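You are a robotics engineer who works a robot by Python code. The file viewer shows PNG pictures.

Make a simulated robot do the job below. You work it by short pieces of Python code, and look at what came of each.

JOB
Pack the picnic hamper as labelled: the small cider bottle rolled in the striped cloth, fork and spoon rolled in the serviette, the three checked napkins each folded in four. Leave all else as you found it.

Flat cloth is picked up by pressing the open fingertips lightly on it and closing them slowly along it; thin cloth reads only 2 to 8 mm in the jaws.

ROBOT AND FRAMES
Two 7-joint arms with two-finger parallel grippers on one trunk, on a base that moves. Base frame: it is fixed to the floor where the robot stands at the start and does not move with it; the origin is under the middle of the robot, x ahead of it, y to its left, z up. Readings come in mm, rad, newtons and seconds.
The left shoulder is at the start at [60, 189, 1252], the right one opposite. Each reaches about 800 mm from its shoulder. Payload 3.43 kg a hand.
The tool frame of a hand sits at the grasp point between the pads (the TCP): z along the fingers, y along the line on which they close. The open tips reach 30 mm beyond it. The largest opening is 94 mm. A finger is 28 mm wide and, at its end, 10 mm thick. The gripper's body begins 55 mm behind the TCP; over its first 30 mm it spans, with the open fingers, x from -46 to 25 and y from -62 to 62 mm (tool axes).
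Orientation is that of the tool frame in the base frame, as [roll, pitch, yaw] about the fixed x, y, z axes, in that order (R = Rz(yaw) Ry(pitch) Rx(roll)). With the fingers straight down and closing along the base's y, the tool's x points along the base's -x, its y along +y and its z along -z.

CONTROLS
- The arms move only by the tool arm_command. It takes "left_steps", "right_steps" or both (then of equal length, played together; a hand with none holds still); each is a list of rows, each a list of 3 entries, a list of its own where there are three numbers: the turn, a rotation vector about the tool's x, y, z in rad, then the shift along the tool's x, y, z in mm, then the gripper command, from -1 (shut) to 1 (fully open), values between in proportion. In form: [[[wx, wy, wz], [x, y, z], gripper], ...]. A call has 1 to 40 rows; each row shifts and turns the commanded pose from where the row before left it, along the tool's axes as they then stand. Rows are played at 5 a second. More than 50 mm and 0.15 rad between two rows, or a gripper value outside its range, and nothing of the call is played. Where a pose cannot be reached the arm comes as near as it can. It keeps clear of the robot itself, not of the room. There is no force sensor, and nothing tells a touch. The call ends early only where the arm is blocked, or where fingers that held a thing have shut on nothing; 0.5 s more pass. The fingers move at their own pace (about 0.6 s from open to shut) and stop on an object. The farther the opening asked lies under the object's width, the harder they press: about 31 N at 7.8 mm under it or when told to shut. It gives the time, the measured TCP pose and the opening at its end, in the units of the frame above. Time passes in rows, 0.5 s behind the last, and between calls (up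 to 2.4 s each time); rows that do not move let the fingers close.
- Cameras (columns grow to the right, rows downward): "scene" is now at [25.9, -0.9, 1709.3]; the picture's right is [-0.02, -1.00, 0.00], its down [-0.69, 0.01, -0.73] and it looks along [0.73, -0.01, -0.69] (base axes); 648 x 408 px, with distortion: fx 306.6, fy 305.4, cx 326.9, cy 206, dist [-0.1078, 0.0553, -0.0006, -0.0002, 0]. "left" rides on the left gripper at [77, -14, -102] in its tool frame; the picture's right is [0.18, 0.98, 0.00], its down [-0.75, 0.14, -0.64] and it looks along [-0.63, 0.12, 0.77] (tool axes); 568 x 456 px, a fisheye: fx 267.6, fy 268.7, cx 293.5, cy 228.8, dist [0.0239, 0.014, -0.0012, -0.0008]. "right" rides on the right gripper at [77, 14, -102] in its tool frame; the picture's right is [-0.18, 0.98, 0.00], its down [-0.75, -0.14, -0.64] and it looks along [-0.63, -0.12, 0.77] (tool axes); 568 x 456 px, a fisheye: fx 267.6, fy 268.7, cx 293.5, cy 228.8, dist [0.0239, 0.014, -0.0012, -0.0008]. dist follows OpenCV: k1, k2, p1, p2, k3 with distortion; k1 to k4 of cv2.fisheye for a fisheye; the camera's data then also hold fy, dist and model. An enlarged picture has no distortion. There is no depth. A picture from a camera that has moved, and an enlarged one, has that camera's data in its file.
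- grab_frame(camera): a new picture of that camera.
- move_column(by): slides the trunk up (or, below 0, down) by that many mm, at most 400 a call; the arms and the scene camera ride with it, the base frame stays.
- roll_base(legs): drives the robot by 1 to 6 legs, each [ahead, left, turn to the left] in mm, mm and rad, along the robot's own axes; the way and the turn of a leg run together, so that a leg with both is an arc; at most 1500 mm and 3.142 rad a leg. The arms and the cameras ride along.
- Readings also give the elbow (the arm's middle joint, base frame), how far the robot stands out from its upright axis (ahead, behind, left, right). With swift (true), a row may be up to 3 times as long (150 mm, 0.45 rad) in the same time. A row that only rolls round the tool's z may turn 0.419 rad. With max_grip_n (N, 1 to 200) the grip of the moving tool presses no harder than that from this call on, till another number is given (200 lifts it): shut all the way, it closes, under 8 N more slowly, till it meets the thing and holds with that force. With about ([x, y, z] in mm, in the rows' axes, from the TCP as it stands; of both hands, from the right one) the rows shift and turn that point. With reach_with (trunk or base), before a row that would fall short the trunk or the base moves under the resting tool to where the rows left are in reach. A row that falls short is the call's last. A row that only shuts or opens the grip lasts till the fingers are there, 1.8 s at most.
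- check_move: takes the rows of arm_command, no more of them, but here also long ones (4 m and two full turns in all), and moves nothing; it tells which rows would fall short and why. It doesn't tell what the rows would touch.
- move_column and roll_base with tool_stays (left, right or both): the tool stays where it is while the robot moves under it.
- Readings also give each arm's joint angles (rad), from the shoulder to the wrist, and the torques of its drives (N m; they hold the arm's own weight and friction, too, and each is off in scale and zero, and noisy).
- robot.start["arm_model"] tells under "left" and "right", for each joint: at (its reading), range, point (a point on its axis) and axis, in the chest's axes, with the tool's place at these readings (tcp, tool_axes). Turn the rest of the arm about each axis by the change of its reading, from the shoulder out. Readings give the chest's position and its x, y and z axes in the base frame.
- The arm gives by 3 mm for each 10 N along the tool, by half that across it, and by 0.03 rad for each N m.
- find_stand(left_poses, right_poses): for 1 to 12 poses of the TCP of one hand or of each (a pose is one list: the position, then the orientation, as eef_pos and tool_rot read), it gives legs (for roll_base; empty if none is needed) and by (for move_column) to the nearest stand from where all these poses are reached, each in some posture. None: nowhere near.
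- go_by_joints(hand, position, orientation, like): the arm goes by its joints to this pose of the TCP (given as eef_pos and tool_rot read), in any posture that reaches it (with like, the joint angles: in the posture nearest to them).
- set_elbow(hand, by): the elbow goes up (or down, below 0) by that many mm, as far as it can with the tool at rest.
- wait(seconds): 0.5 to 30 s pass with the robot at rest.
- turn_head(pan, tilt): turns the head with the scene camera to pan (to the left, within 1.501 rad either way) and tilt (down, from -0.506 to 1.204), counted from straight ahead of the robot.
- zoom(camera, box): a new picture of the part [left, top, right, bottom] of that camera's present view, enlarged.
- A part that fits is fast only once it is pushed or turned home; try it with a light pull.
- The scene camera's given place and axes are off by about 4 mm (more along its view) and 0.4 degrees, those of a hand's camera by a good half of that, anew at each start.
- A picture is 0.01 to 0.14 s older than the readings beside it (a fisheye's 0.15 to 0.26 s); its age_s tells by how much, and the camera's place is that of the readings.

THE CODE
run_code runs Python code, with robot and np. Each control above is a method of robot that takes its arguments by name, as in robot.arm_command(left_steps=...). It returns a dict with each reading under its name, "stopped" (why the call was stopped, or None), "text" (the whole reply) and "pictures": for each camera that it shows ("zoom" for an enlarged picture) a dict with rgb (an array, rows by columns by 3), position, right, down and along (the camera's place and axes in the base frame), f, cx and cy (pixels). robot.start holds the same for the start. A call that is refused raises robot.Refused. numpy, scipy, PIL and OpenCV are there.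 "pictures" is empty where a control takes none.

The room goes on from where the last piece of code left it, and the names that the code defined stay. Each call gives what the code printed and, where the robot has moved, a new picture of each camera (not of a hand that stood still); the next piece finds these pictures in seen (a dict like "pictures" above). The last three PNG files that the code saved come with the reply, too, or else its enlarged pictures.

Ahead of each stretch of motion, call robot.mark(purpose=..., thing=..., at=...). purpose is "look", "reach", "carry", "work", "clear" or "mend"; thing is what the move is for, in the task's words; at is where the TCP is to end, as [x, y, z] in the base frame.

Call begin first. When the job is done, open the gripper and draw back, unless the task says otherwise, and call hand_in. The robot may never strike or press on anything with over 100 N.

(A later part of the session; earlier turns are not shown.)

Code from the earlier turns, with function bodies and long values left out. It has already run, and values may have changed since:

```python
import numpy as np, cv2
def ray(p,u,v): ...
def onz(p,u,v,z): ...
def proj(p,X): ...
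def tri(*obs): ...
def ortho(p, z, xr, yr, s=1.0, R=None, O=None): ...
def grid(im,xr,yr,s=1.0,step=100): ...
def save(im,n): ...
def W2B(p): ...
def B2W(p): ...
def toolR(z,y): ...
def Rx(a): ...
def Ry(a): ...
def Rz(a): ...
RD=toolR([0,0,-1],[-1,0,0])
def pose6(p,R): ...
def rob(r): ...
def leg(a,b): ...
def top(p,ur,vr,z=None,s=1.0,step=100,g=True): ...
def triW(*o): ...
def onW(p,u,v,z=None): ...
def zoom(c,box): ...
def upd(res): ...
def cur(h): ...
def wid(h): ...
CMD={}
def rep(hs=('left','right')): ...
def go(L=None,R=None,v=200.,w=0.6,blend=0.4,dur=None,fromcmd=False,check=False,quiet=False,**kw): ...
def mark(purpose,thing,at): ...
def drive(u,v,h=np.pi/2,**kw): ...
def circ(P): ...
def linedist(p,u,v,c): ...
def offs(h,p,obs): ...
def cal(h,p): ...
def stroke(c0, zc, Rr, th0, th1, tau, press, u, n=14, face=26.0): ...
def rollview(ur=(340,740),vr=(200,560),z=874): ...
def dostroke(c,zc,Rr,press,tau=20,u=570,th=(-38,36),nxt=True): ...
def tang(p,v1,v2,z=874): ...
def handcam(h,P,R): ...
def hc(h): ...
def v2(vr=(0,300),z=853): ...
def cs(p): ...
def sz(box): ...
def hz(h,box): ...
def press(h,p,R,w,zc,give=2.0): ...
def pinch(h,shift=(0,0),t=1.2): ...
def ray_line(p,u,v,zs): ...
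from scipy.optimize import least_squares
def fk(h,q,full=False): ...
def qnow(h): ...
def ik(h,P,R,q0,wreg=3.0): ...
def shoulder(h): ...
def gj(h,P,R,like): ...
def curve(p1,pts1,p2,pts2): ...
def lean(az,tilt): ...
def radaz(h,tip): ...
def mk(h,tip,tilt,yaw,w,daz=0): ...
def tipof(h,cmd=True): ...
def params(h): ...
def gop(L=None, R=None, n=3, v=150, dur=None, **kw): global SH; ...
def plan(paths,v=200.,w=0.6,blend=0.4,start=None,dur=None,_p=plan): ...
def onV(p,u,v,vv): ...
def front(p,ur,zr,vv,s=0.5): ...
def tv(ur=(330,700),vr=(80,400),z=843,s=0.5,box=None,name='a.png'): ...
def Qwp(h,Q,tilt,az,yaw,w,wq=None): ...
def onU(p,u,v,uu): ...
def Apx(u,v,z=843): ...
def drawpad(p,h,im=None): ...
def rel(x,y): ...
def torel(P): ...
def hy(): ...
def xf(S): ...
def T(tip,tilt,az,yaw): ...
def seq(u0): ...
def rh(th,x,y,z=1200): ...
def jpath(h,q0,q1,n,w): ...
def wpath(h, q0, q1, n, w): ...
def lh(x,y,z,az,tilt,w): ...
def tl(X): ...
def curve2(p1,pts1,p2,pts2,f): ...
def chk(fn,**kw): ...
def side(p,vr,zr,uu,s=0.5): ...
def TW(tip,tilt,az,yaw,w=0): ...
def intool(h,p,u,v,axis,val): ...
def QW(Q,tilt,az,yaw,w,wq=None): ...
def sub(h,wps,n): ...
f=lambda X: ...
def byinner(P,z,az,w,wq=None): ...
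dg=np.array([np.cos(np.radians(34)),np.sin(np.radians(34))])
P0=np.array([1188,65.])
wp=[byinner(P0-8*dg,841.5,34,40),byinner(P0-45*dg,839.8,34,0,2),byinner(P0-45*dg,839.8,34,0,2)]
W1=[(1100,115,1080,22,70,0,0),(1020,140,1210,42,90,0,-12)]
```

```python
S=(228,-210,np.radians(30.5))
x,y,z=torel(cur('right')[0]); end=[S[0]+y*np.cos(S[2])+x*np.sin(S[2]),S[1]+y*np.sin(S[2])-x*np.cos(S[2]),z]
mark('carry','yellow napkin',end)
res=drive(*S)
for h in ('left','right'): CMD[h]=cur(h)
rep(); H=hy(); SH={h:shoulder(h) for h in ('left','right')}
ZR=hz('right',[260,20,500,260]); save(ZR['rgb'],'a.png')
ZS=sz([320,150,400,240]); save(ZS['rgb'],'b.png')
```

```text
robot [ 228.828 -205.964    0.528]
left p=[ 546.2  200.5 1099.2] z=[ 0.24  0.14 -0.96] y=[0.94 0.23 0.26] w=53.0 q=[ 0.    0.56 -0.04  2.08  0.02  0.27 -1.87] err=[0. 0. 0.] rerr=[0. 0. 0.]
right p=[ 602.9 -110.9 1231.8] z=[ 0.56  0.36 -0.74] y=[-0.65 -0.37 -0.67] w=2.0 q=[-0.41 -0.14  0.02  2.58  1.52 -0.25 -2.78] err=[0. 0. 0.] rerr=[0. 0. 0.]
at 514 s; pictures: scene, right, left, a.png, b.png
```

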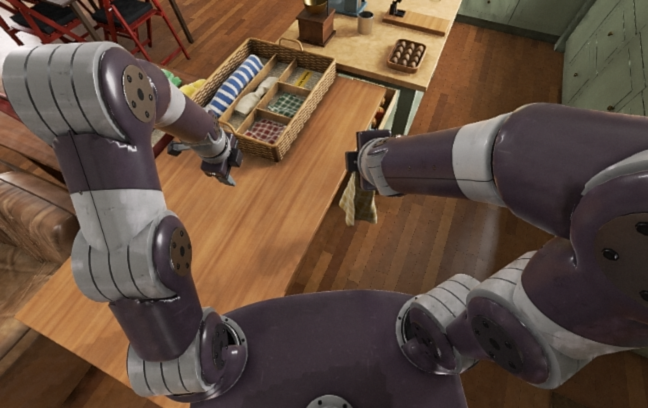

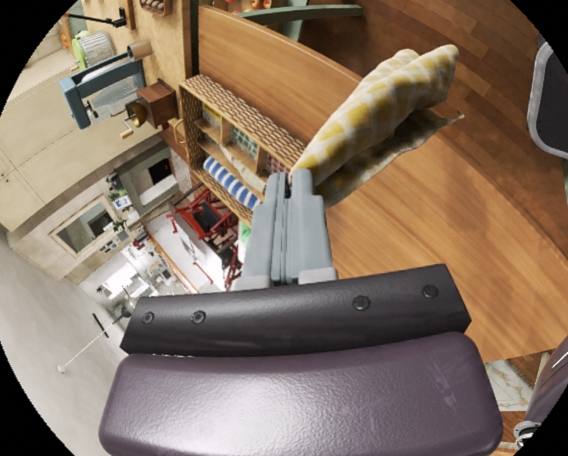

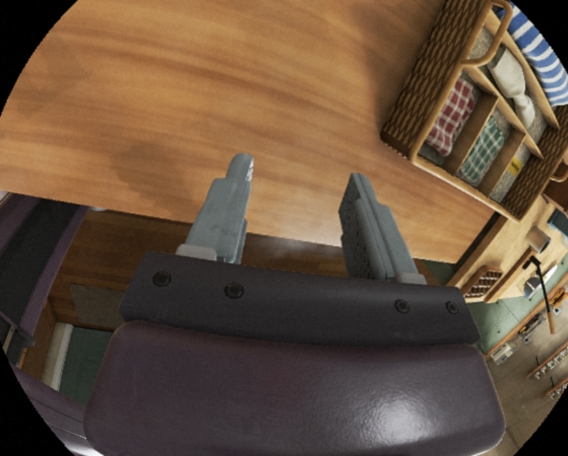

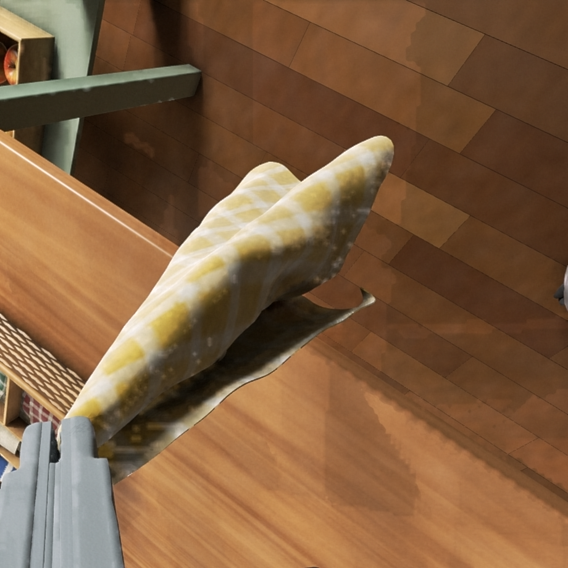

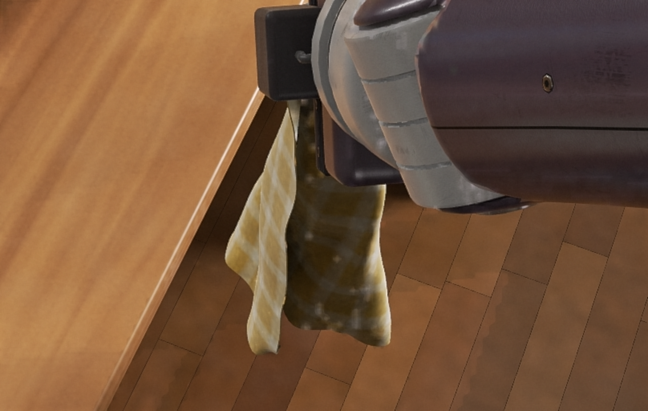

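```python
ZRb=hz('right',[420,85,480,145]); save(ZRb['rgb'],'a.png')
ZSb=sz([338,200,372,234]); save(ZSb['rgb'],'b.png')
tip=tipof('right',False); print(torel(tip).round(0))
g=lambda X:(torel(X)-torel(tip)).round(0)
for a_,b_ in (((374,300),(262,354)),((362,289),(278,350)),((390,140),(388,345)),):
    X,e=triW((ZR,*a_),(ZS,b_[0],b_[1]-12)); print(g(X),e)
curve2(ZR,[(345,315),(300,345),(250,380),(180,435)],ZS,[(276,340),(281,310),(286,270),(286,220),(294,180),(297,120)],g);
```

```text
[ 106.  391. 1209.]
[ -22.  -46. -231.] [3.0, 3.0]
[ -15.  -41. -232.] [0.3, 0.3]
[  53.  -31. -255.] [1.2, 1.2]
(345, 315) [  90.  348. 1019.] [ -16.  -43. -190.] [0.1, 0.1]
(300, 345) [  90.  355. 1064.] [ -15.  -36. -145.] [0.0, 0.0]
(250, 380) [  90.  362. 1108.] [ -15.  -29. -102.] [0.0, 0.0]
(180, 435) [  90.  368. 1162.] [-16. -23. -47.] [0.0, 0.0]
at 517 s; pictures: a.png, b.png
```

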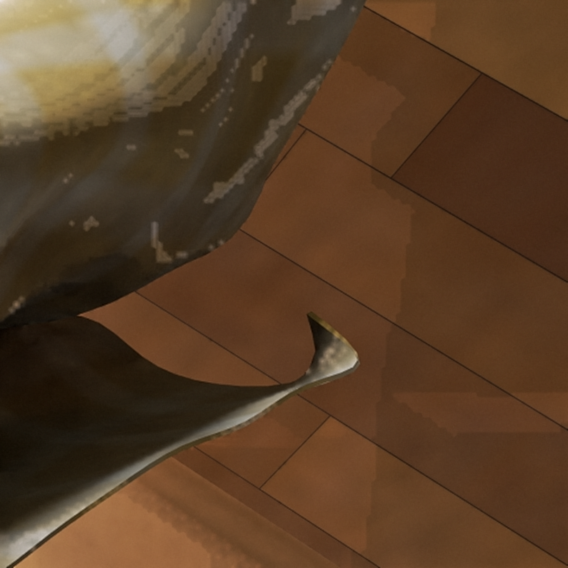

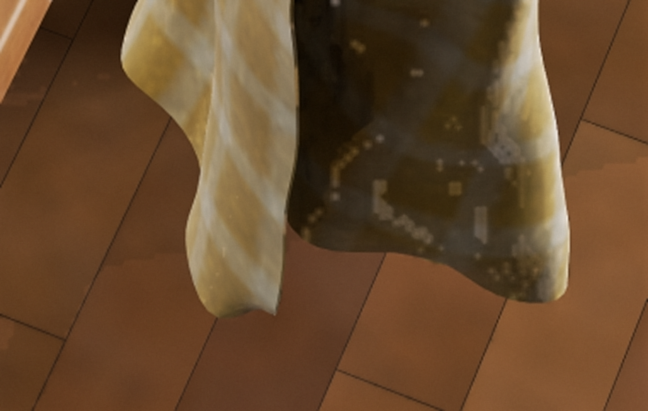

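```python
Ph,Rh=T(np.r_[rel(-10,545),1215],42,H+68,H+62)
qh,e=ik('right',Ph,Rh,np.array([-0.5,0.4,0.2,1.6,-0.9,0.7,0.2])); print(qh.round(2),e)
WH=wpath('right',qnow('right'),qh,8,0)
for a_ in WH: z=a_[1][:,2]; print(torel(a_[0]+30*z).round(0),round(np.degrees(np.arccos(-z[2]))),round(np.degrees(np.arctan2(z[1],z[0]))-H),a_[1][:,1].round(2))
chk(go,R=WH,v=150,fromcmd=True)
PRs,RRs=T((585,-5,1125),36,88,5); qR,e=ik('right',PRs,RRs,np.array([-0.26,0.28,0.16,2.24,-1.5,-0.41,0.73]))
sv=CMD['right']; CMD['right']=WH[-1][:2]; WS=wpath('right',qh,qR,8,0); CMD['right']=sv
chk(go,R=WH+WS+[TW((520,0,1012),32,88,2),TW((410,0,930),25,88,-5)],v=400,w=1.5,fromcmd=True)
```

```text
[-0.65  0.42  0.18  1.56 -0.93  0.8   0.18] 0.011556890148342398
[  91.  410. 1210.] 42 100 [-0.71 -0.27 -0.65]
[  77.  430. 1211.] 41 107 [-0.78 -0.21 -0.59]
[  62.  449. 1212.] 38 113 [-0.85 -0.18 -0.5 ]
[  48.  468. 1212.] 34 115 [-0.89 -0.17 -0.43]
[  33.  487. 1213.] 30 110 [-0.9  -0.16 -0.4 ]
[  19.  507. 1214.] 28 96 [-0.89 -0.13 -0.43]
[   4.  526. 1214.] 32 79 [-0.85 -0.08 -0.52]
[ -10.  545. 1215.] 42 68 [-0.75 -0.   -0.67]
12 rows; right hand would fall short: row 4, 5, 6, 7 (row 4: joint 4, 7 at its end (1 is at the shoulder); short by 11.0 mm and 0.052 rad; another posture of the arm reaches the last pose; with reach_with the robot looks for a place from which the rows are in reach)
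14 rows; right hand would fall short: row 2, 3, 4, 5 (row 2: joint 4, 7 at its end (1 is at the shoulder); short by 6.0 mm and 0.035 rad; another posture of the arm reaches the last pose; with reach_with the robot looks for a place from which the rows are in reach)
at 517 s; pictures: scene
```

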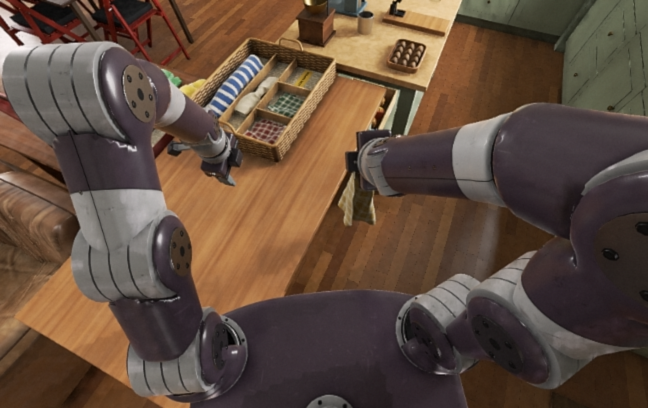

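```python
mark('carry','yellow napkin',Ph)
try:
    gj('right',Ph,Rh,qh)
    ZR=hz('right',[260,20,500,260]); save(ZR['rgb'],'a.png')
    ZS=sz([265,100,365,200]); save(ZS['rgb'],'b.png')
except robot.Refused as ex: print('refused',ex)
```

```text
refused it found no way there; nothing moved
at 517 s; pictures: scene
```

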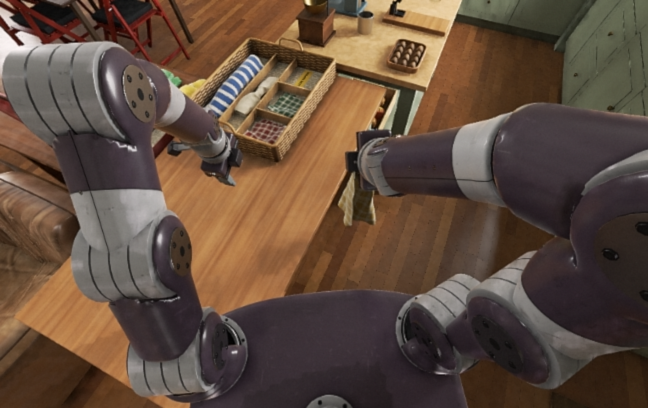

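```python
Ph,Rh=T(np.r_[rel(-15,535),1212],46,H+140,H+65)
qh,e=ik('right',Ph,Rh,np.array([-0.2,0.4,0.1,1.8,-1.9,-0.5,0.9])); print(qh.round(2),e)
def wpath2(h,q0,q1,n,w,pw=1.0,dq6=0):
    p0,R0=CMD[h]; t0=p0+30*R0[:,2]; pf,Rf=fk(h,q0); off=t0-(pf+30*Rf[:,2]); p1,R1=fk(h,q1); t1=p1+30*R1[:,2]; out=[]
    for f in np.arange(1,n+1)/n:
        ft=f**pw; qi=np.r_[q0[:4]+(q1-q0)[:4]*ft,q0[4:]+(q1-q0)[4:]*f]; qi[5]+=dq6*np.sin(np.pi*f); t=t0+(t1-t0)*ft
        def g(x):
            p,R_=fk(h,np.r_[x,qi[4:]]); return np.r_[p+30*R_[:,2]+(1-f)*off-t,20*(x-qi[:4])]
        x=least_squares(g,qi[:4]).x; p,R_=fk(h,np.r_[x,qi[4:]]); out.append((t-30*R_[:,2],R_,w))
    return out
WH=wpath2('right',qnow('right'),qh,8,0,pw=1.3,dq6=0.08)
for a_ in WH: z=a_[1][:,2]; print(torel(a_[0]+30*z).round(0),round(np.degrees(np.arccos(-z[2]))),round(np.degrees(np.arctan2(z[1],z[0]))-H),a_[1][:,1].round(2))
chk(go,R=WH,v=150,fromcmd=True)
chk(go,R=WH+[TW((585,-5,1125),36,88,5),TW((520,0,1012),32,88,2),TW((410,0,930),25,88,-5)],v=200,w=0.8,fromcmd=True)
```

```text
[-0.2   0.35  0.08  1.88 -1.86 -0.49  1.13] 0.030976061992726116
[  97.  401. 1210.] 45 95 [-0.65 -0.29 -0.7 ]
[  86.  415. 1210.] 47 99 [-0.68 -0.2  -0.7 ]
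[  72.  431. 1210.] 49 105 [-0.73 -0.11 -0.68]
[  57.  450. 1211.] 50 111 [-0.78 -0.03 -0.62]
[  40.  469. 1211.] 51 118 [-0.85  0.02 -0.53]
[  23.  490. 1211.] 51 125 [-0.91  0.04 -0.42]
[   4.  512. 1212.] 50 133 [-0.96  0.02 -0.29]
[ -15.  535. 1212.] 46 140 [-0.98 -0.01 -0.19]
11 rows; every row is in reach
19 rows; every row is in reach
at 517 s; pictures: scene
```

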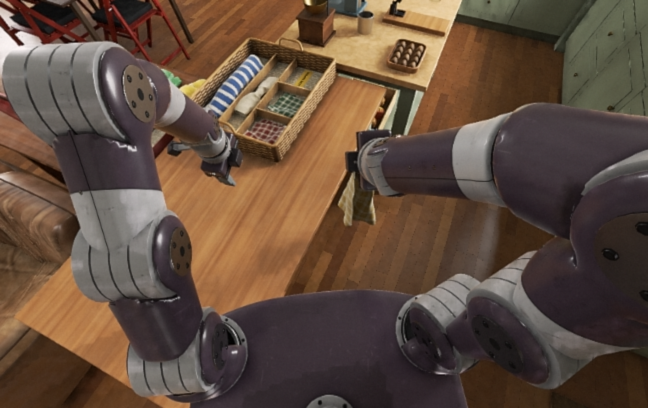

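```python
mark('carry','yellow napkin',Ph)
go(R=WH,v=140,fromcmd=True)
ZR=hz('right',[170,0,430,260]); save(ZR['rgb'],'a.png')
ZS=sz([255,100,355,215]); save(ZS['rgb'],'b.png')
```

```text
right p=[ 678.6   54.5 1233.3] z=[ 0.12  0.71 -0.69] y=[-0.98 -0.01 -0.19] w=2.0 q=[-0.2   0.43 -0.1   2.   -1.83 -0.48  1.09] err=[-1.1 -0.7  0.5] rerr=[ 0.  -0.2  0. ]
at 521 s; pictures: scene, right, a.png, b.png
```

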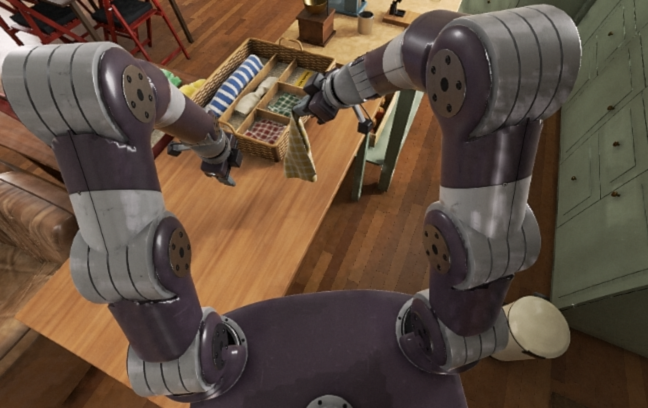

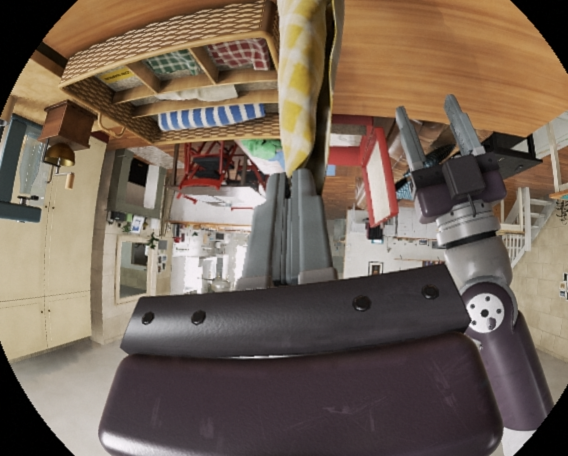

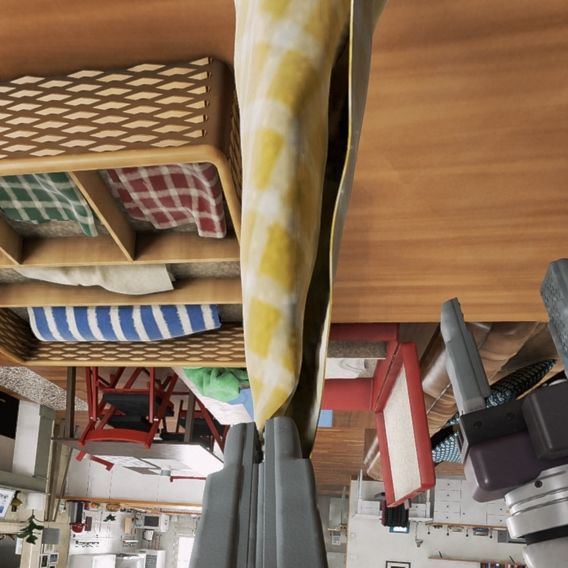

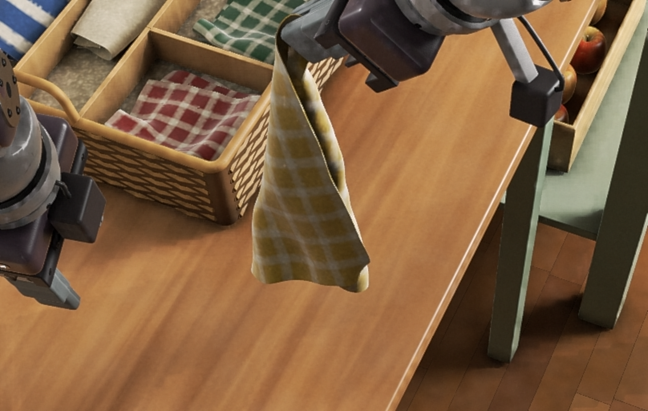

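```python
Ph,Rh=T(np.r_[rel(-10,545),1215],42,H+72,H+70)
qh,e=ik('right',Ph,Rh,np.array([-0.65,0.42,0.18,1.56,-0.93,0.8,0.18])); print(qh.round(2),e)
WH=wpath('right',qnow('right'),qh,8,0)
for a_ in WH: z=a_[1][:,2]; print(torel(a_[0]+30*z).round(0),round(np.degrees(np.arccos(-z[2]))),round(np.degrees(np.arctan2(z[1],z[0]))-H),a_[1][:,1].round(2))
ok=chk(go,R=WH,v=150,fromcmd=True)
# a further clockwise roll tells which wrist posture results (it is only in reach in the wanted one)
ok2=chk(go,R=WH+[(Ph,Rh@Rz(60),0)],v=150,fromcmd=True); ok3=chk(go,R=WH+[(Ph,Rh@Rz(-60),0)],v=150,fromcmd=True)
```

```text
[-0.63  0.39  0.18  1.6  -0.95  0.73  0.07] 0.011088874919715242
[ -14.  536. 1212.] 46 131 [-0.95  0.02 -0.3 ]
[ -14.  538. 1213.] 46 123 [-0.91  0.03 -0.41]
[ -13.  539. 1213.] 46 114 [-0.87  0.03 -0.5 ]
[ -13.  540. 1213.] 45 106 [-0.82  0.01 -0.57]
[ -12.  541. 1214.] 45 98 [-0.78 -0.02 -0.63]
[ -11.  542. 1214.] 44 89 [-0.75 -0.05 -0.66]
[ -11.  544. 1215.] 43 81 [-0.73 -0.09 -0.68]
[ -10.  545. 1215.] 42 72 [-0.73 -0.12 -0.67]
10 rows; every row is in reach
19 rows; every row is in reach
19 rows; every row is in reach
at 522 s; pictures: scene
```

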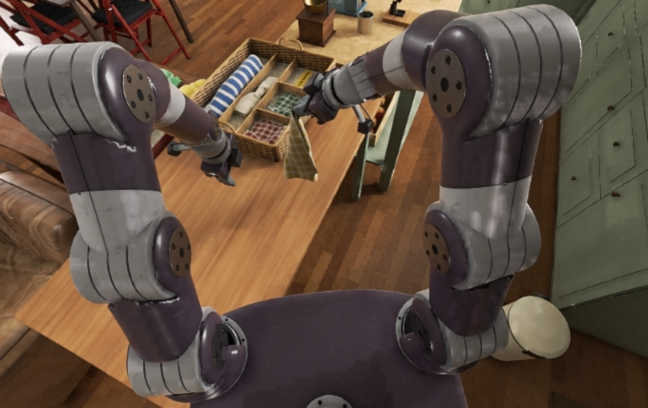

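```python
mark('work','yellow napkin',Ph)
go(R=WH,v=140,fromcmd=True)
ZR=hz('right',[250,10,500,260]); save(ZR['rgb'],'a.png')
ZS=sz([255,100,355,215]); save(ZS['rgb'],'b.png')
```

```text
right p=[ 673.2   72.9 1238.3] z=[ 0.65  0.15 -0.74] y=[-0.73 -0.13 -0.67] w=2.0 q=[-0.63  0.57 -0.2   1.83 -0.98  0.71  0.1 ] err=[-1.8 -0.   1. ] rerr=[0.  0.  0.2]
at 526 s; pictures: scene, right, a.png, b.png
```

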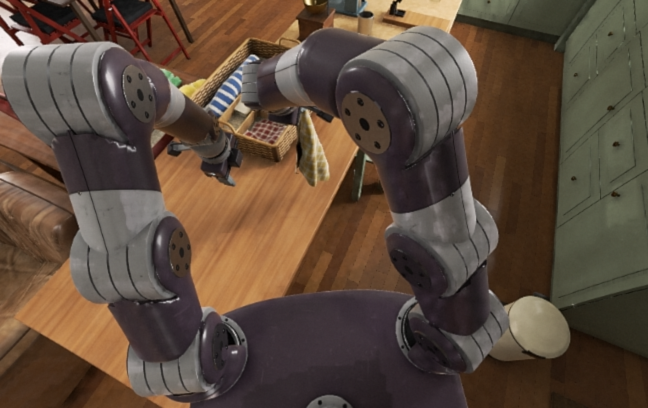

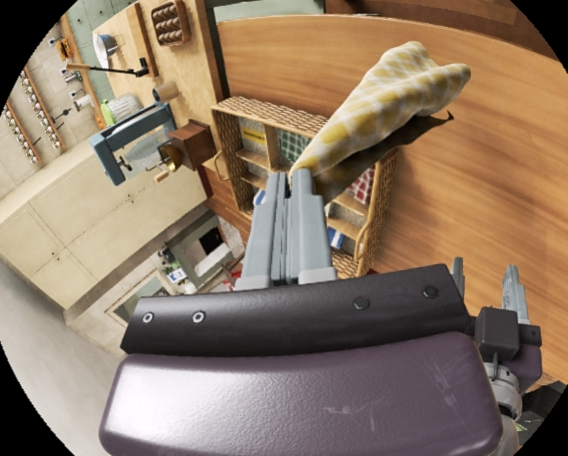

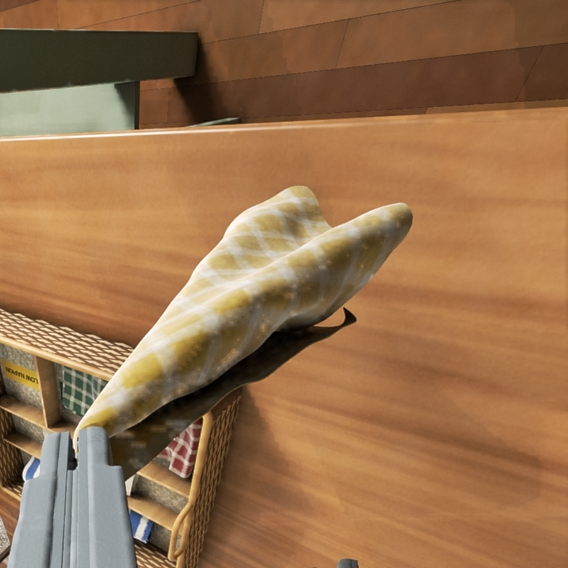

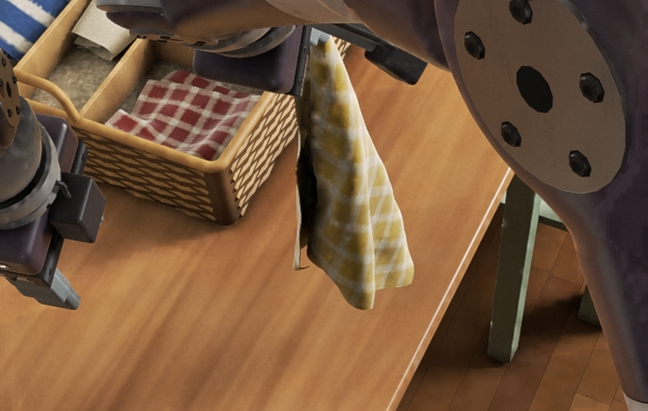

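```python
tip=tipof('right',False); print(torel(tip).round(0))
for a_,b_ in (((357,320),(296,270)),((344,307),(308,266)),((408,210),(368,309))):
    X,e=triW((ZR,*a_),(ZS,b_[0],b_[1]-10)); print(torel(X).round(0),g(X),e)
Bc,_=triW((ZR,357,320),(ZS,296,260)); br=torel(Bc)
az=72; RL=Rz(H+az-90)@Rx(75)@RD; PL=Bc+[0,0,16]-85*RL[:,2]; print(torel(PL).round(0))
q,e=ik('left',PL,RL,np.array([-0.4,0.4,1.0,1.9,0.2,-1.4,0.1])); print(q.round(2),e,torel(fk('left',q,True)[2][5]).round(0))
qn=qnow('left')
for f_ in np.linspace(0,1,7): p,R_=fk('left',qn+(q-qn)*f_); print('   ',torel(p+30*R_[:,2]).round(0),torel(p+R_@[77,-14,-102]).round(0))
```

```text
[ -11.  543. 1216.]
[ -38.  505. 1012.] [ -27.  -38. -204.] [0.7, 0.7]
[ -29.  512. 1007.] [ -18.  -31. -209.] [1.1, 1.1]
[ 11. 482. 987.] [  22.  -61. -229.] [5.7, 5.7]
[ -63.  427. 1050.]
[-0.35  0.43  1.08  1.88  0.04 -1.56  0.01] 0.02624616256584558 [-124.  239. 1103.]
    [-192.  484. 1071.] [-271.  455. 1200.]
    [-167.  507. 1047.] [-247.  439. 1159.]
    [-141.  520. 1030.] [-219.  418. 1115.]
    [-114.  521. 1021.] [-187.  396. 1073.]
    [ -90.  510. 1021.] [-152.  371. 1037.]
    [ -69.  488. 1028.] [-118.  343. 1013.]
    [ -54.  455. 1042.] [ -86.  310. 1002.]
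at 526 s; pictures: none, as the robot has not moved
```

```python
PL=np.r_[rel(-70,420),1040]
mark('reach','yellow napkin',PL)
try:
    gj('left',PL,RL,q)
    ZL=hz('left',[240,70,400,230]); save((np.clip(ZL['rgb']*1.5,0,255)).astype(np.uint8),'a.png')
    ZR=hz('right',[380,40,500,160]); save(ZR['rgb'],'b.png')
    ZS=sz([270,140,340,215]); save(ZS['rgb'],'c.png')
except robot.Refused as ex: print('refused',ex)
```

```text
left p=[ 555.6   66.1 1040.4] z=[ 0.94  0.21 -0.26] y=[-0.22  0.98 -0.  ] w=53.0 q=[-0.34  0.44  1.12  1.87  0.03 -1.6   0.01] err=[0. 0. 0.] rerr=[0. 0. 0.]
at 529 s; pictures: scene, left, a.png, b.png, c.png
```

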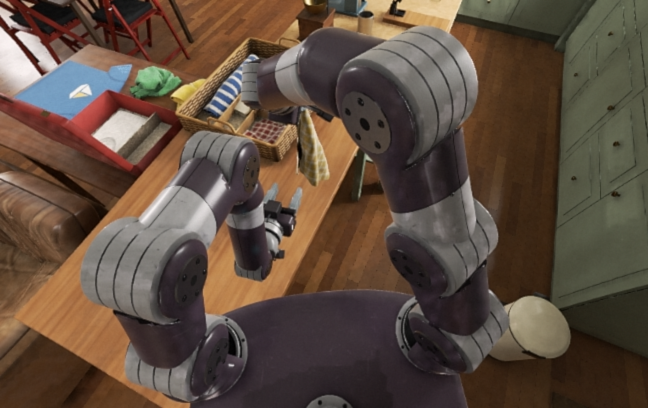

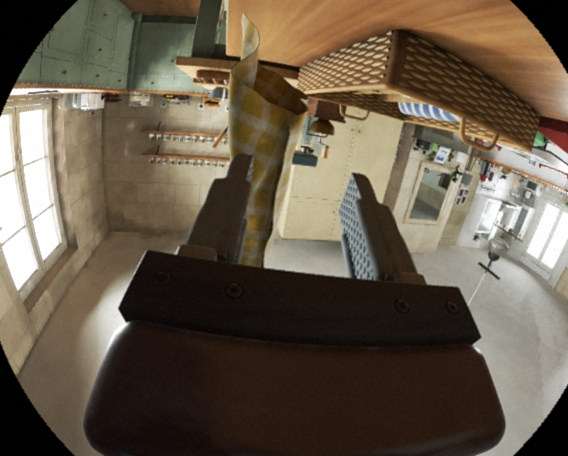

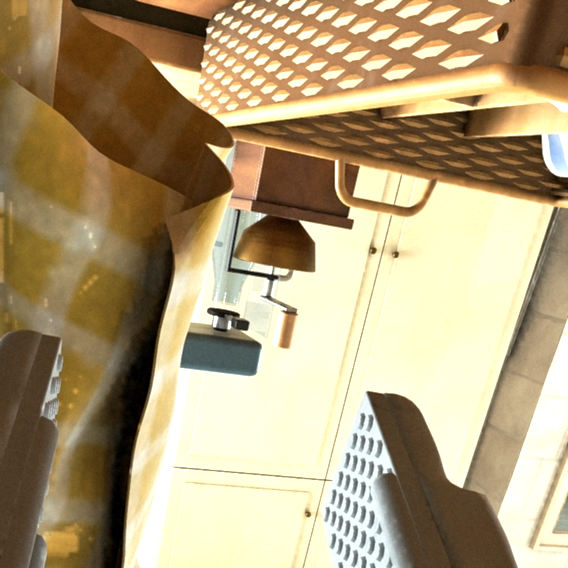

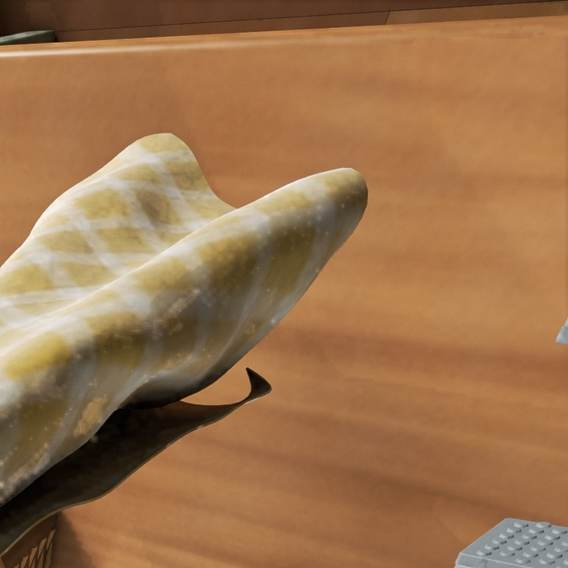

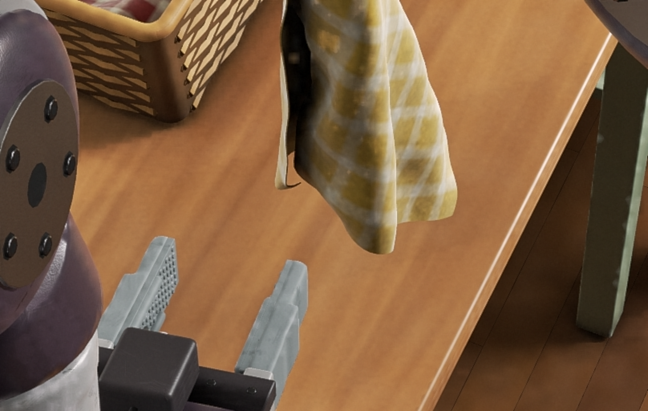

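```python
pL,RL_=cur('left')
ZL2=hz('left',[265,85,325,145]); save((np.clip(ZL2['rgb']*1.5,0,255)).astype(np.uint8),'a.png')
ZL3=hz('left',[205,0,345,160]); save((np.clip(ZL3['rgb']*1.8,0,255)).astype(np.uint8),'b.png')
X,e=triW((ZL,165,218),(ZR,247,368)); print('tip',torel(X).round(0),tl(X),e,np.linalg.norm(X-tip).round(0))
print('edge'); curve2(ZL,[(173,255),(162,320),(148,400),(132,460)],ZR,[(270,390),(240,407),(180,438),(135,470),(100,497),(55,514),(0,553)],tl)
print('hem'); curve2(ZL,[(200,205),(232,188),(206,145),(232,145)],ZR,[(247,368),(252,388),(240,402),(215,406),(182,401),(130,408)],tl)
print('fold'); 
for s in (1,-1): print(proj(ZS,[W2B(pL+RL_@[-10,s*31,30])]).round(0))
```

```text
tip [ -29.  512. 1000.] [ 13. -11. 108.] [1.7, 1.7] 219.0
edge
(173, 255) [ -36.  504. 1008.] [ 8. -7. 97.] [2.5, 2.5]
(162, 320) [ -34.  501. 1022.] [ -6. -10.  90.] [0.3, 0.3]
(148, 400) [ -33.  505. 1044.] [-28. -10.  89.] [0.0, 0.0]
(132, 460) [ -30.  508. 1062.] [-46. -11.  88.] [0.0, 0.0]
hem
(200, 205) [-35. 514. 995.] [ 18.  -4. 109.] [0.0, 0.0]
(232, 188) [-42. 517. 990.] [ 22.   3. 111.] [0.0, 0.0]
(206, 145) [-34. 518. 982.] [ 29.  -5. 117.] [0.7, 0.7]
(232, 145) [-40. 518. 980.] [ 31.   1. 116.] [0.0, 0.0]
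fold
[[165. 227.]]
[[293. 250.]]
at 529 s; pictures: a.png, b.png
```

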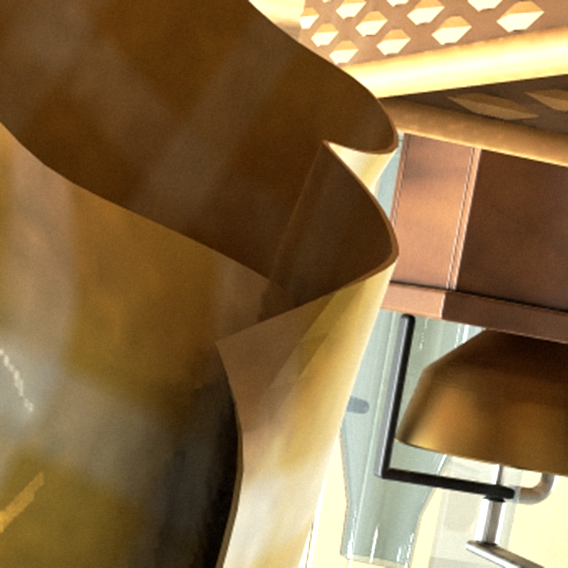

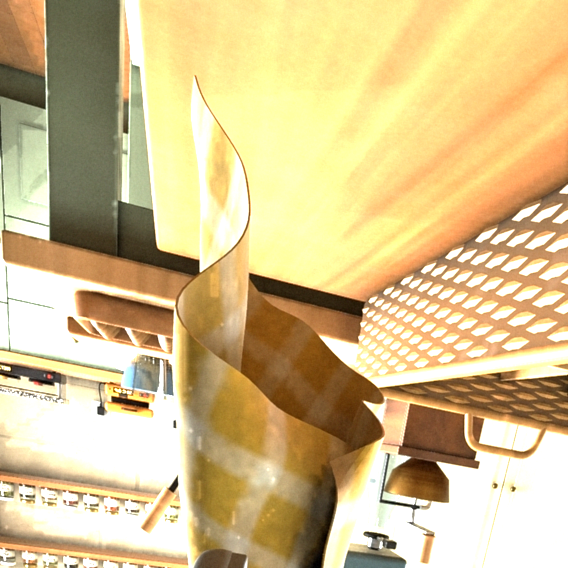

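```python
for nm,o in (('tip L-S',((ZL,165,218),(ZS,301,182-11))),('tip R-S',((ZR,247,368),(ZS,301,182-11))),('ridge',((ZL,206,145),(ZR,182,401))),('bend',((ZL,174,262),(ZR,271,390))),('bendS',((ZR,271,390),(ZS,278,188-11))),('fold',((ZL3,178,305),(ZR,358,175))),('foldS',((ZL3,178,305),(ZS,388,253-11))),('C',((ZL3,196,75),(ZS,452,214-11)))):
    X,e=triW(*o); print(nm,torel(X).round(0),tl(X),e)
print('A hem'); curve2(ZL3,[(200,345),(245,378),(280,410),(345,440)],ZS,[(388,242),(360,235),(335,200),(300,165),(292,140)],tl);
curve2(ZL3,[(200,345),(245,378),(280,410),(345,440)],ZR,[(366,200),(320,275),(265,335),(210,385),(182,401),(130,408)],tl);
```

```text
tip L-S [ -26.  516. 1000.] [ 12. -12. 113.] [0.1, 0.1]
tip R-S [ -27.  509. 1011.] [  3. -14. 103.] [1.3, 1.3]
ridge [-34. 539. 982.] [ 24.   2. 136.] [5.8, 5.8]
bend [ -36.  503. 1009.] [ 7. -7. 96.] [2.1, 2.1]
bendS [ -37.  503. 1014.] [ 2. -6. 94.] [0.4, 0.4]
fold [ 11. 485. 969.] [ 46. -57. 103.] [2.0, 2.0]
foldS [ 15. 490. 968.] [ 46. -60. 109.] [0.4, 0.4]
C [ 56. 566. 890.] [ 99. -76. 211.] [0.3, 0.3]
A hem
(200, 345) [  7. 487. 977.] [ 39. -53. 102.] [0.1, 0.1]
(245, 378) [ -4. 495. 982.] [ 32. -41. 104.] [0.2, 0.2]
(280, 410) [-11. 506. 988.] [ 24. -30. 110.] [0.1, 0.1]
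(345, 440) [-27. 527. 993.] [ 16.  -8. 124.] [0.0, 0.0]
(200, 345) [  3. 483. 977.] [ 39. -51.  96.] [1.1, 1.1]
(245, 378) [ -6. 489. 983.] [ 34. -40.  98.] [0.1, 0.1]
(280, 410) [-15. 497. 989.] [ 26. -29. 101.] [0.1, 0.1]
(345, 440) [-30. 519. 993.] [ 18.  -9. 116.] [0.0, 0.0]
at 529 s; pictures: none, as the robot has not moved
```

```python
E=pL+RL_@[-3,-9.5,91]; Rg=Rz(20)@RL_; w=36
def at(dz,dy,w): return (E+dy*Rg[:,1]+(dz-30)*Rg[:,2],Rg,w)
wp=[at(-22,10,w),at(23,10.5,w)]
if chk(go,L=wp,v=[100,45],fromcmd=True):
    mark('reach','yellow napkin',wp[-1][0])
    go(L=wp,v=[100,45],blend=0.2,fromcmd=True)
    ZL=hz('left',[220,110,380,270]); save((np.clip(ZL['rgb']*1.5,0,255)).astype(np.uint8),'a.png')
    ZR=hz('right',[400,60,520,180]); save(ZR['rgb'],'b.png')
    ZS=sz([275,150,335,210]); save(ZS['rgb'],'c.png')
```

```text
10 rows; every row is in reach
left p=[ 633.2   81.2 1021.8] z=[ 0.82  0.51 -0.26] y=[-0.53  0.85 -0.  ] w=36.1 q=[-0.57  0.63  0.94  1.59  0.6  -1.32  0.01] err=[ 0.4 -0.   0.2] rerr=[-0.2 -0.  -0.4]
at 532 s; pictures: scene, left, a.png, b.png, c.png
```

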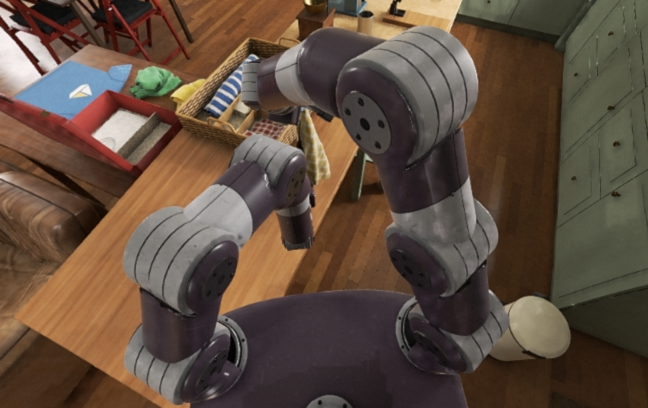

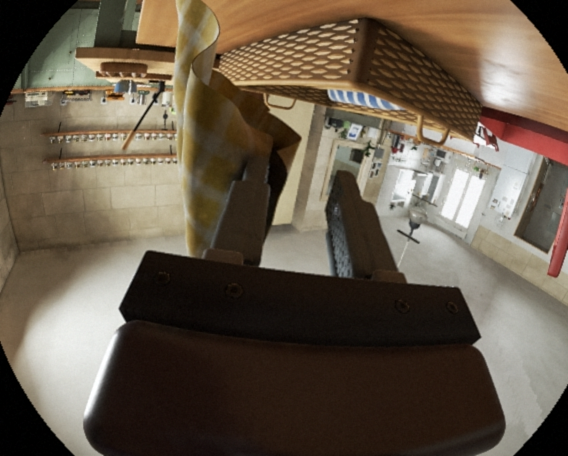

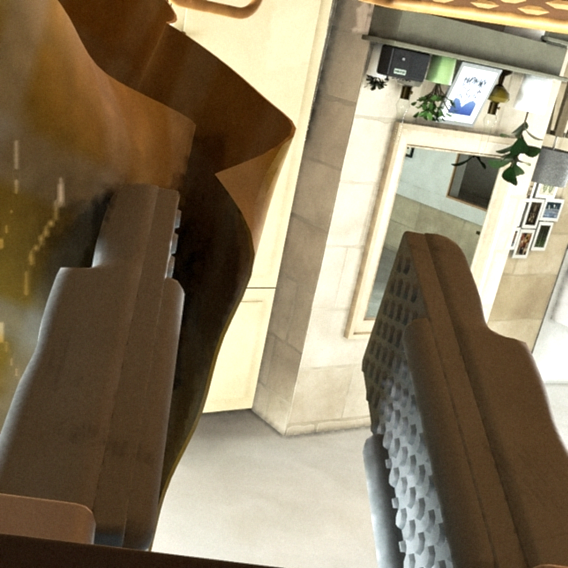

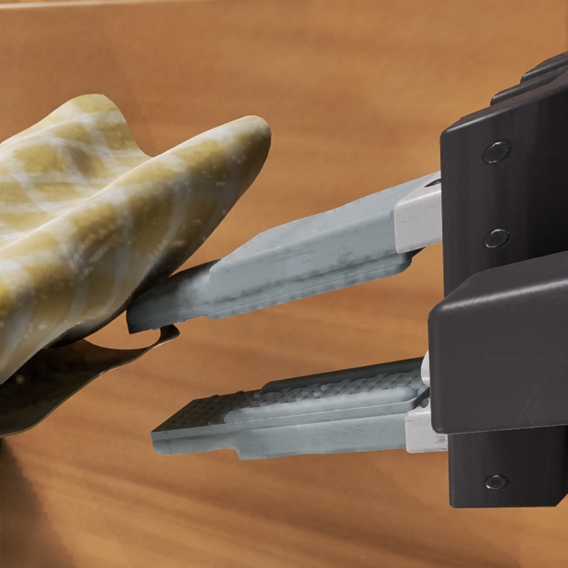

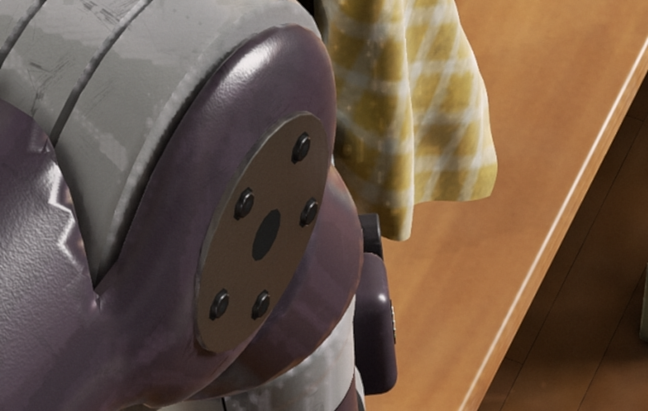

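```python
pL,RL_=cur('left')
curve2(ZL,[(235,200),(252,245),(243,295),(222,360),(200,420)],ZR,[(172,325),(179,333),(165,341),(145,350),(125,365),(100,375),(70,395),(30,428),(0,436)],tl)
print(triW((ZL,217,175),(ZR,170,325)),tl(triW((ZL,217,175),(ZR,170,325))[0]))
for y in (-14,-10,-6): print(y,[intool('left',ZL,*p_,1,y) for p_ in ((252,245),(243,295),(222,360))])
for x in (-10,0,10): print(x,[proj(ZR,[W2B(pL+RL_@[x,-18,z])]).round(0) for z in (30,10)])
```

```text
(235, 200) [ -35.  516. 1001.] [ 15. -10.  27.] [1.3, 1.3]
(252, 245) [ -37.  513. 1006.] [10. -8. 22.] [0.0, 0.0]
(243, 295) [ -37.  512. 1014.] [ 3. -8. 19.] [0.0, 0.0]
(222, 360) [ -36.  518. 1028.] [-12.  -9.  21.] [0.0, 0.0]
(200, 420) [ -34.  515. 1039.] [-22. -11.  16.] [0.0, 0.0]
(array([659.309,  83.788, 997.782]), [3.2, 3.2]) [ 17. -12.  29.]
-14 [array([ 47.6, -14. , -48.3]), array([ 44. , -14. , -49.2]), array([ 32.9, -14. , -41.9])]
-10 [array([ 24.1, -10. ,  -4. ]), array([ 17.6, -10. ,  -5.6]), array([ -2.6, -10. ,   7.6])]
-6 [array([ 0.6, -6. , 40.3]), array([-8.8, -6. , 38. ]), array([-38.1,  -6. ,  57.1])]
-10 [array([[116., 331.]]), array([[172., 316.]])]
0 [array([[133., 319.]]), array([[190., 303.]])]
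10 [array([[150., 308.]]), array([[208., 291.]])]
at 532 s; pictures: none, as the robot has not moved
```

```python
P,R=CMD['left']; wp=[(P+R@[-1,10,16],R,32)]
go(L=wp,v=30,fromcmd=True)
ZL=hz('left',[220,110,380,270]); save((np.clip(ZL['rgb']*1.5,0,255)).astype(np.uint8),'a.png')
ZR=hz('right',[400,70,500,170]); save(ZR['rgb'],'b.png')
```

```text
left p=[ 641.8   97.9 1018.6] z=[ 0.82  0.51 -0.26] y=[-0.53  0.85 -0.  ] w=33.0 q=[-0.52  0.65  0.92  1.56  0.55 -1.31  0.  ] err=[ 1.1 -0.2  0.2] rerr=[-0.2 -0.  -0.4]
at 534 s; pictures: scene, left, a.png, b.png
```

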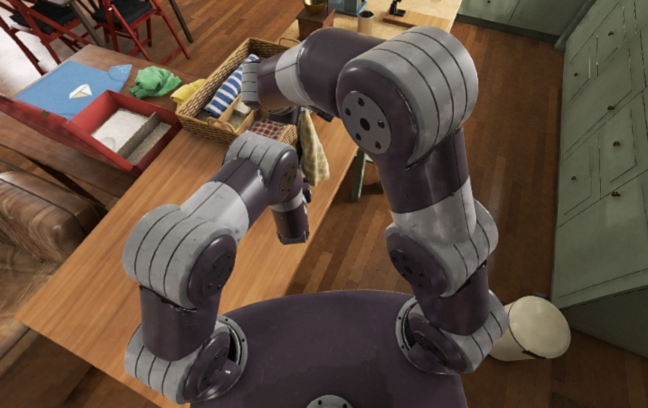

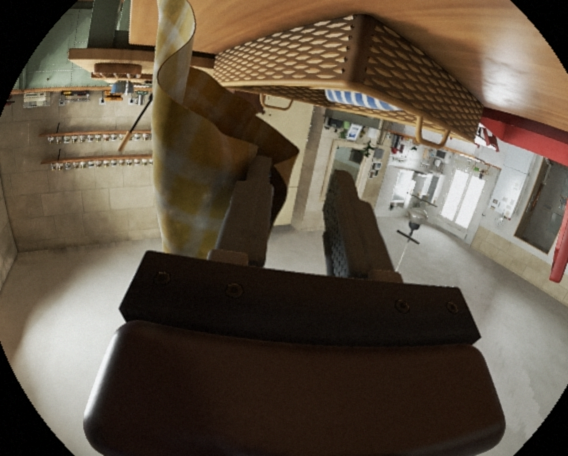

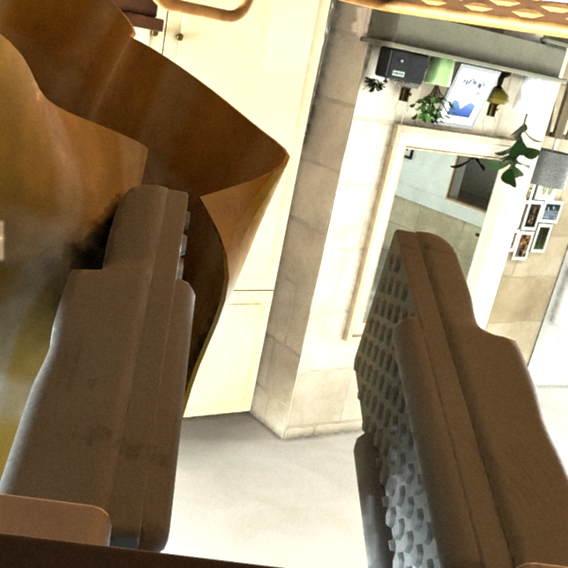

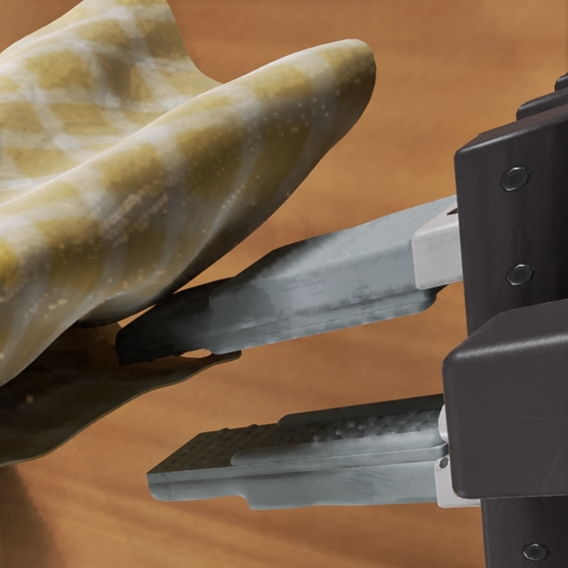

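```python
pL,RL_=cur('left')
curve2(ZL,[(216,225),(228,270),(222,310),(208,355),(190,400)],ZR,[(232,345),(242,354),(215,364),(190,378),(150,390),(110,412),(80,432),(45,455),(0,467)],tl)
for y in (-13,-12,-11): print(y,[intool('left',ZL,*p_,1,y) for p_ in ((228,270),(222,310))])
for x in (-10,0,10): print(x,[proj(ZR,[W2B(pL+RL_@[x,-16.5,z])]).round(0) for z in (30,10)])
print('ray pts',[intool('left',ZL,228,270,0,x) for x in (5,10,15)],[intool('left',ZL,222,310,0,x) for x in (0,5,10)])
print('R rays',[[intool('left',ZR,*p_,1,-12) for p_ in ((242,354),(190,378),(150,390))]])
```

```text
(216, 225) [-45. 516. 999.] [ 17. -10.  11.] [4.8, 4.8]
(228, 270) [ -45.  515. 1004.] [13. -9.  8.] [2.7, 2.7]
(222, 310) [ -45.  513. 1010.] [  8. -10.   5.] [2.0, 2.0]
(208, 355) [ -43.  511. 1016.] [  2. -11.   1.] [1.6, 1.6]
(190, 400) [ -41.  509. 1023.] [ -4. -13.  -2.] [1.5, 1.5]
-13 [array([ 23.1, -13. ,  -8.8]), array([ 19. , -13. , -11.5])]
-12 [array([ 14.5, -12. ,   6.3]), array([  9.7, -12. ,   3.2])]
-11 [array([  5.9, -11. ,  21.4]), array([  0.4, -11. ,  17.9])]
-10 [array([[104., 362.]]), array([[168., 348.]])]
0 [array([[125., 347.]]), array([[190., 332.]])]
10 [array([[146., 333.]]), array([[212., 316.]])]
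ray pts [array([  5. , -10.9,  23. ]), array([ 10. , -11.5,  14.2]), array([ 15. , -12.1,   5.4])] [array([  0. , -11. ,  18.5]), array([  5. , -11.5,  10.6]), array([ 10. , -12. ,   2.7])]
R rays [[array([-14.1, -12. , -11.4]), array([-24.9, -12. ,  -4.7]), array([-28.5, -12. ,   4. ])]]
at 534 s; pictures: none, as the robot has not moved
```

```python
P,R=CMD['left']; P2=P+R@[0,-11,1]
go(L=[(P2,R,0),(P2,R,0)],dur=[1.0,0.4],blend=0.2,fromcmd=True,max_grip_n=200)
ZL=hz('left',[220,110,380,270]); save((np.clip(ZL['rgb']*1.5,0,255)).astype(np.uint8),'a.png')
ZR=hz('right',[400,70,500,170]); save(ZR['rgb'],'b.png')
U0=585
PLs,RLs=T((U0,200,1120),8,25,-180); PRs,RRs=T((U0,4,1120),36,88,5)
qL,e=ik('left',PLs,RLs,np.array([0,0.45,0.35,1.4,0,0.8,-2.1])); qR,e=ik('right',PRs,RRs,np.array([-0.3,0.3,0.15,2.2,-1.5,-0.4,0.7]))
WL=wpath('left',qnow('left'),qL,10,0); WR=wpath('right',qnow('right'),qR,10,0)
for a,b in zip(WL,WR):
    ta=a[0]+30*a[1][:,2]; tb=b[0]+30*b[1][:,2]; z=a[1][:,2]; zb=b[1][:,2]
    print(ta.round(0),tb.round(0),round(np.linalg.norm(ta-tb)),'tilt',round(np.degrees(np.arccos(-z[2]))),'az',round(np.degrees(np.arctan2(z[1],z[0]))),'| R',round(np.degrees(np.arccos(-zb[2]))),round(np.degrees(np.arctan2(zb[1],zb[0]))),'cam',(a[0]+a[1]@[77,-14,-102]).round(0))
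chk(go,L=WL,R=WR,v=150,fromcmd=True)
chk(go,L=WL+[TW((520,205,1012),6,33,-180),TW((410,205,930),6,45,-180)],R=WR+[TW((520,4,1012),32,88,2),TW((410,4,930),25,88,-5)],v=200,w=0.8,fromcmd=True)
```

```text
left p=[ 648.    88.9 1018.3] z=[ 0.82  0.52 -0.25] y=[-0.53  0.85  0.  ] w=5.5 q=[-0.55  0.67  0.91  1.54  0.58 -1.3  -0.02] err=[ 0.5 -0.5  0.2] rerr=[ 0.3 -0.1 -0.3]
[ 663.  114. 1021.] [ 684.   70. 1205.] 191 tilt 67 az 32 | R 41 18 cam [ 534.   34. 1002.]
[ 655.  124. 1032.] [ 673.   63. 1196.] 176 tilt 59 az 31 | R 40 25 cam [ 516.   57. 1034.]
[ 646.  133. 1043.] [ 662.   55. 1186.] 164 tilt 52 az 29 | R 39 31 cam [ 503.   83. 1066.]
[ 637.  143. 1054.] [ 651.   48. 1177.] 156 tilt 46 az 27 | R 38 38 cam [ 493.  111. 1098.]
[ 628.  152. 1065.] [ 640.   41. 1167.] 152 tilt 39 az 25 | R 37 45 cam [ 489.  141. 1128.]
[ 620.  162. 1076.] [ 629.   33. 1158.] 153 tilt 34 az 23 | R 36 53 cam [ 490.  171. 1158.]
[ 611.  171. 1087.] [ 618.   26. 1148.] 158 tilt 28 az 21 | R 35 61 cam [ 497.  201. 1186.]
[ 602.  181. 1098.] [ 607.   19. 1139.] 167 tilt 21 az 19 | R 35 70 cam [ 511.  228. 1212.]
[ 594.  190. 1109.] [ 596.   11. 1129.] 180 tilt 15 az 19 | R 35 79 cam [ 530.  251. 1235.]
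[ 585.  200. 1120.] [ 585.    4. 1120.] 196 tilt 8 az 25 | R 36 88 cam [ 554.  269. 1253.]
22 rows; every row is in reach
24 rows; every row is in reach
at 536 s; pictures: scene, left, a.png, b.png
```

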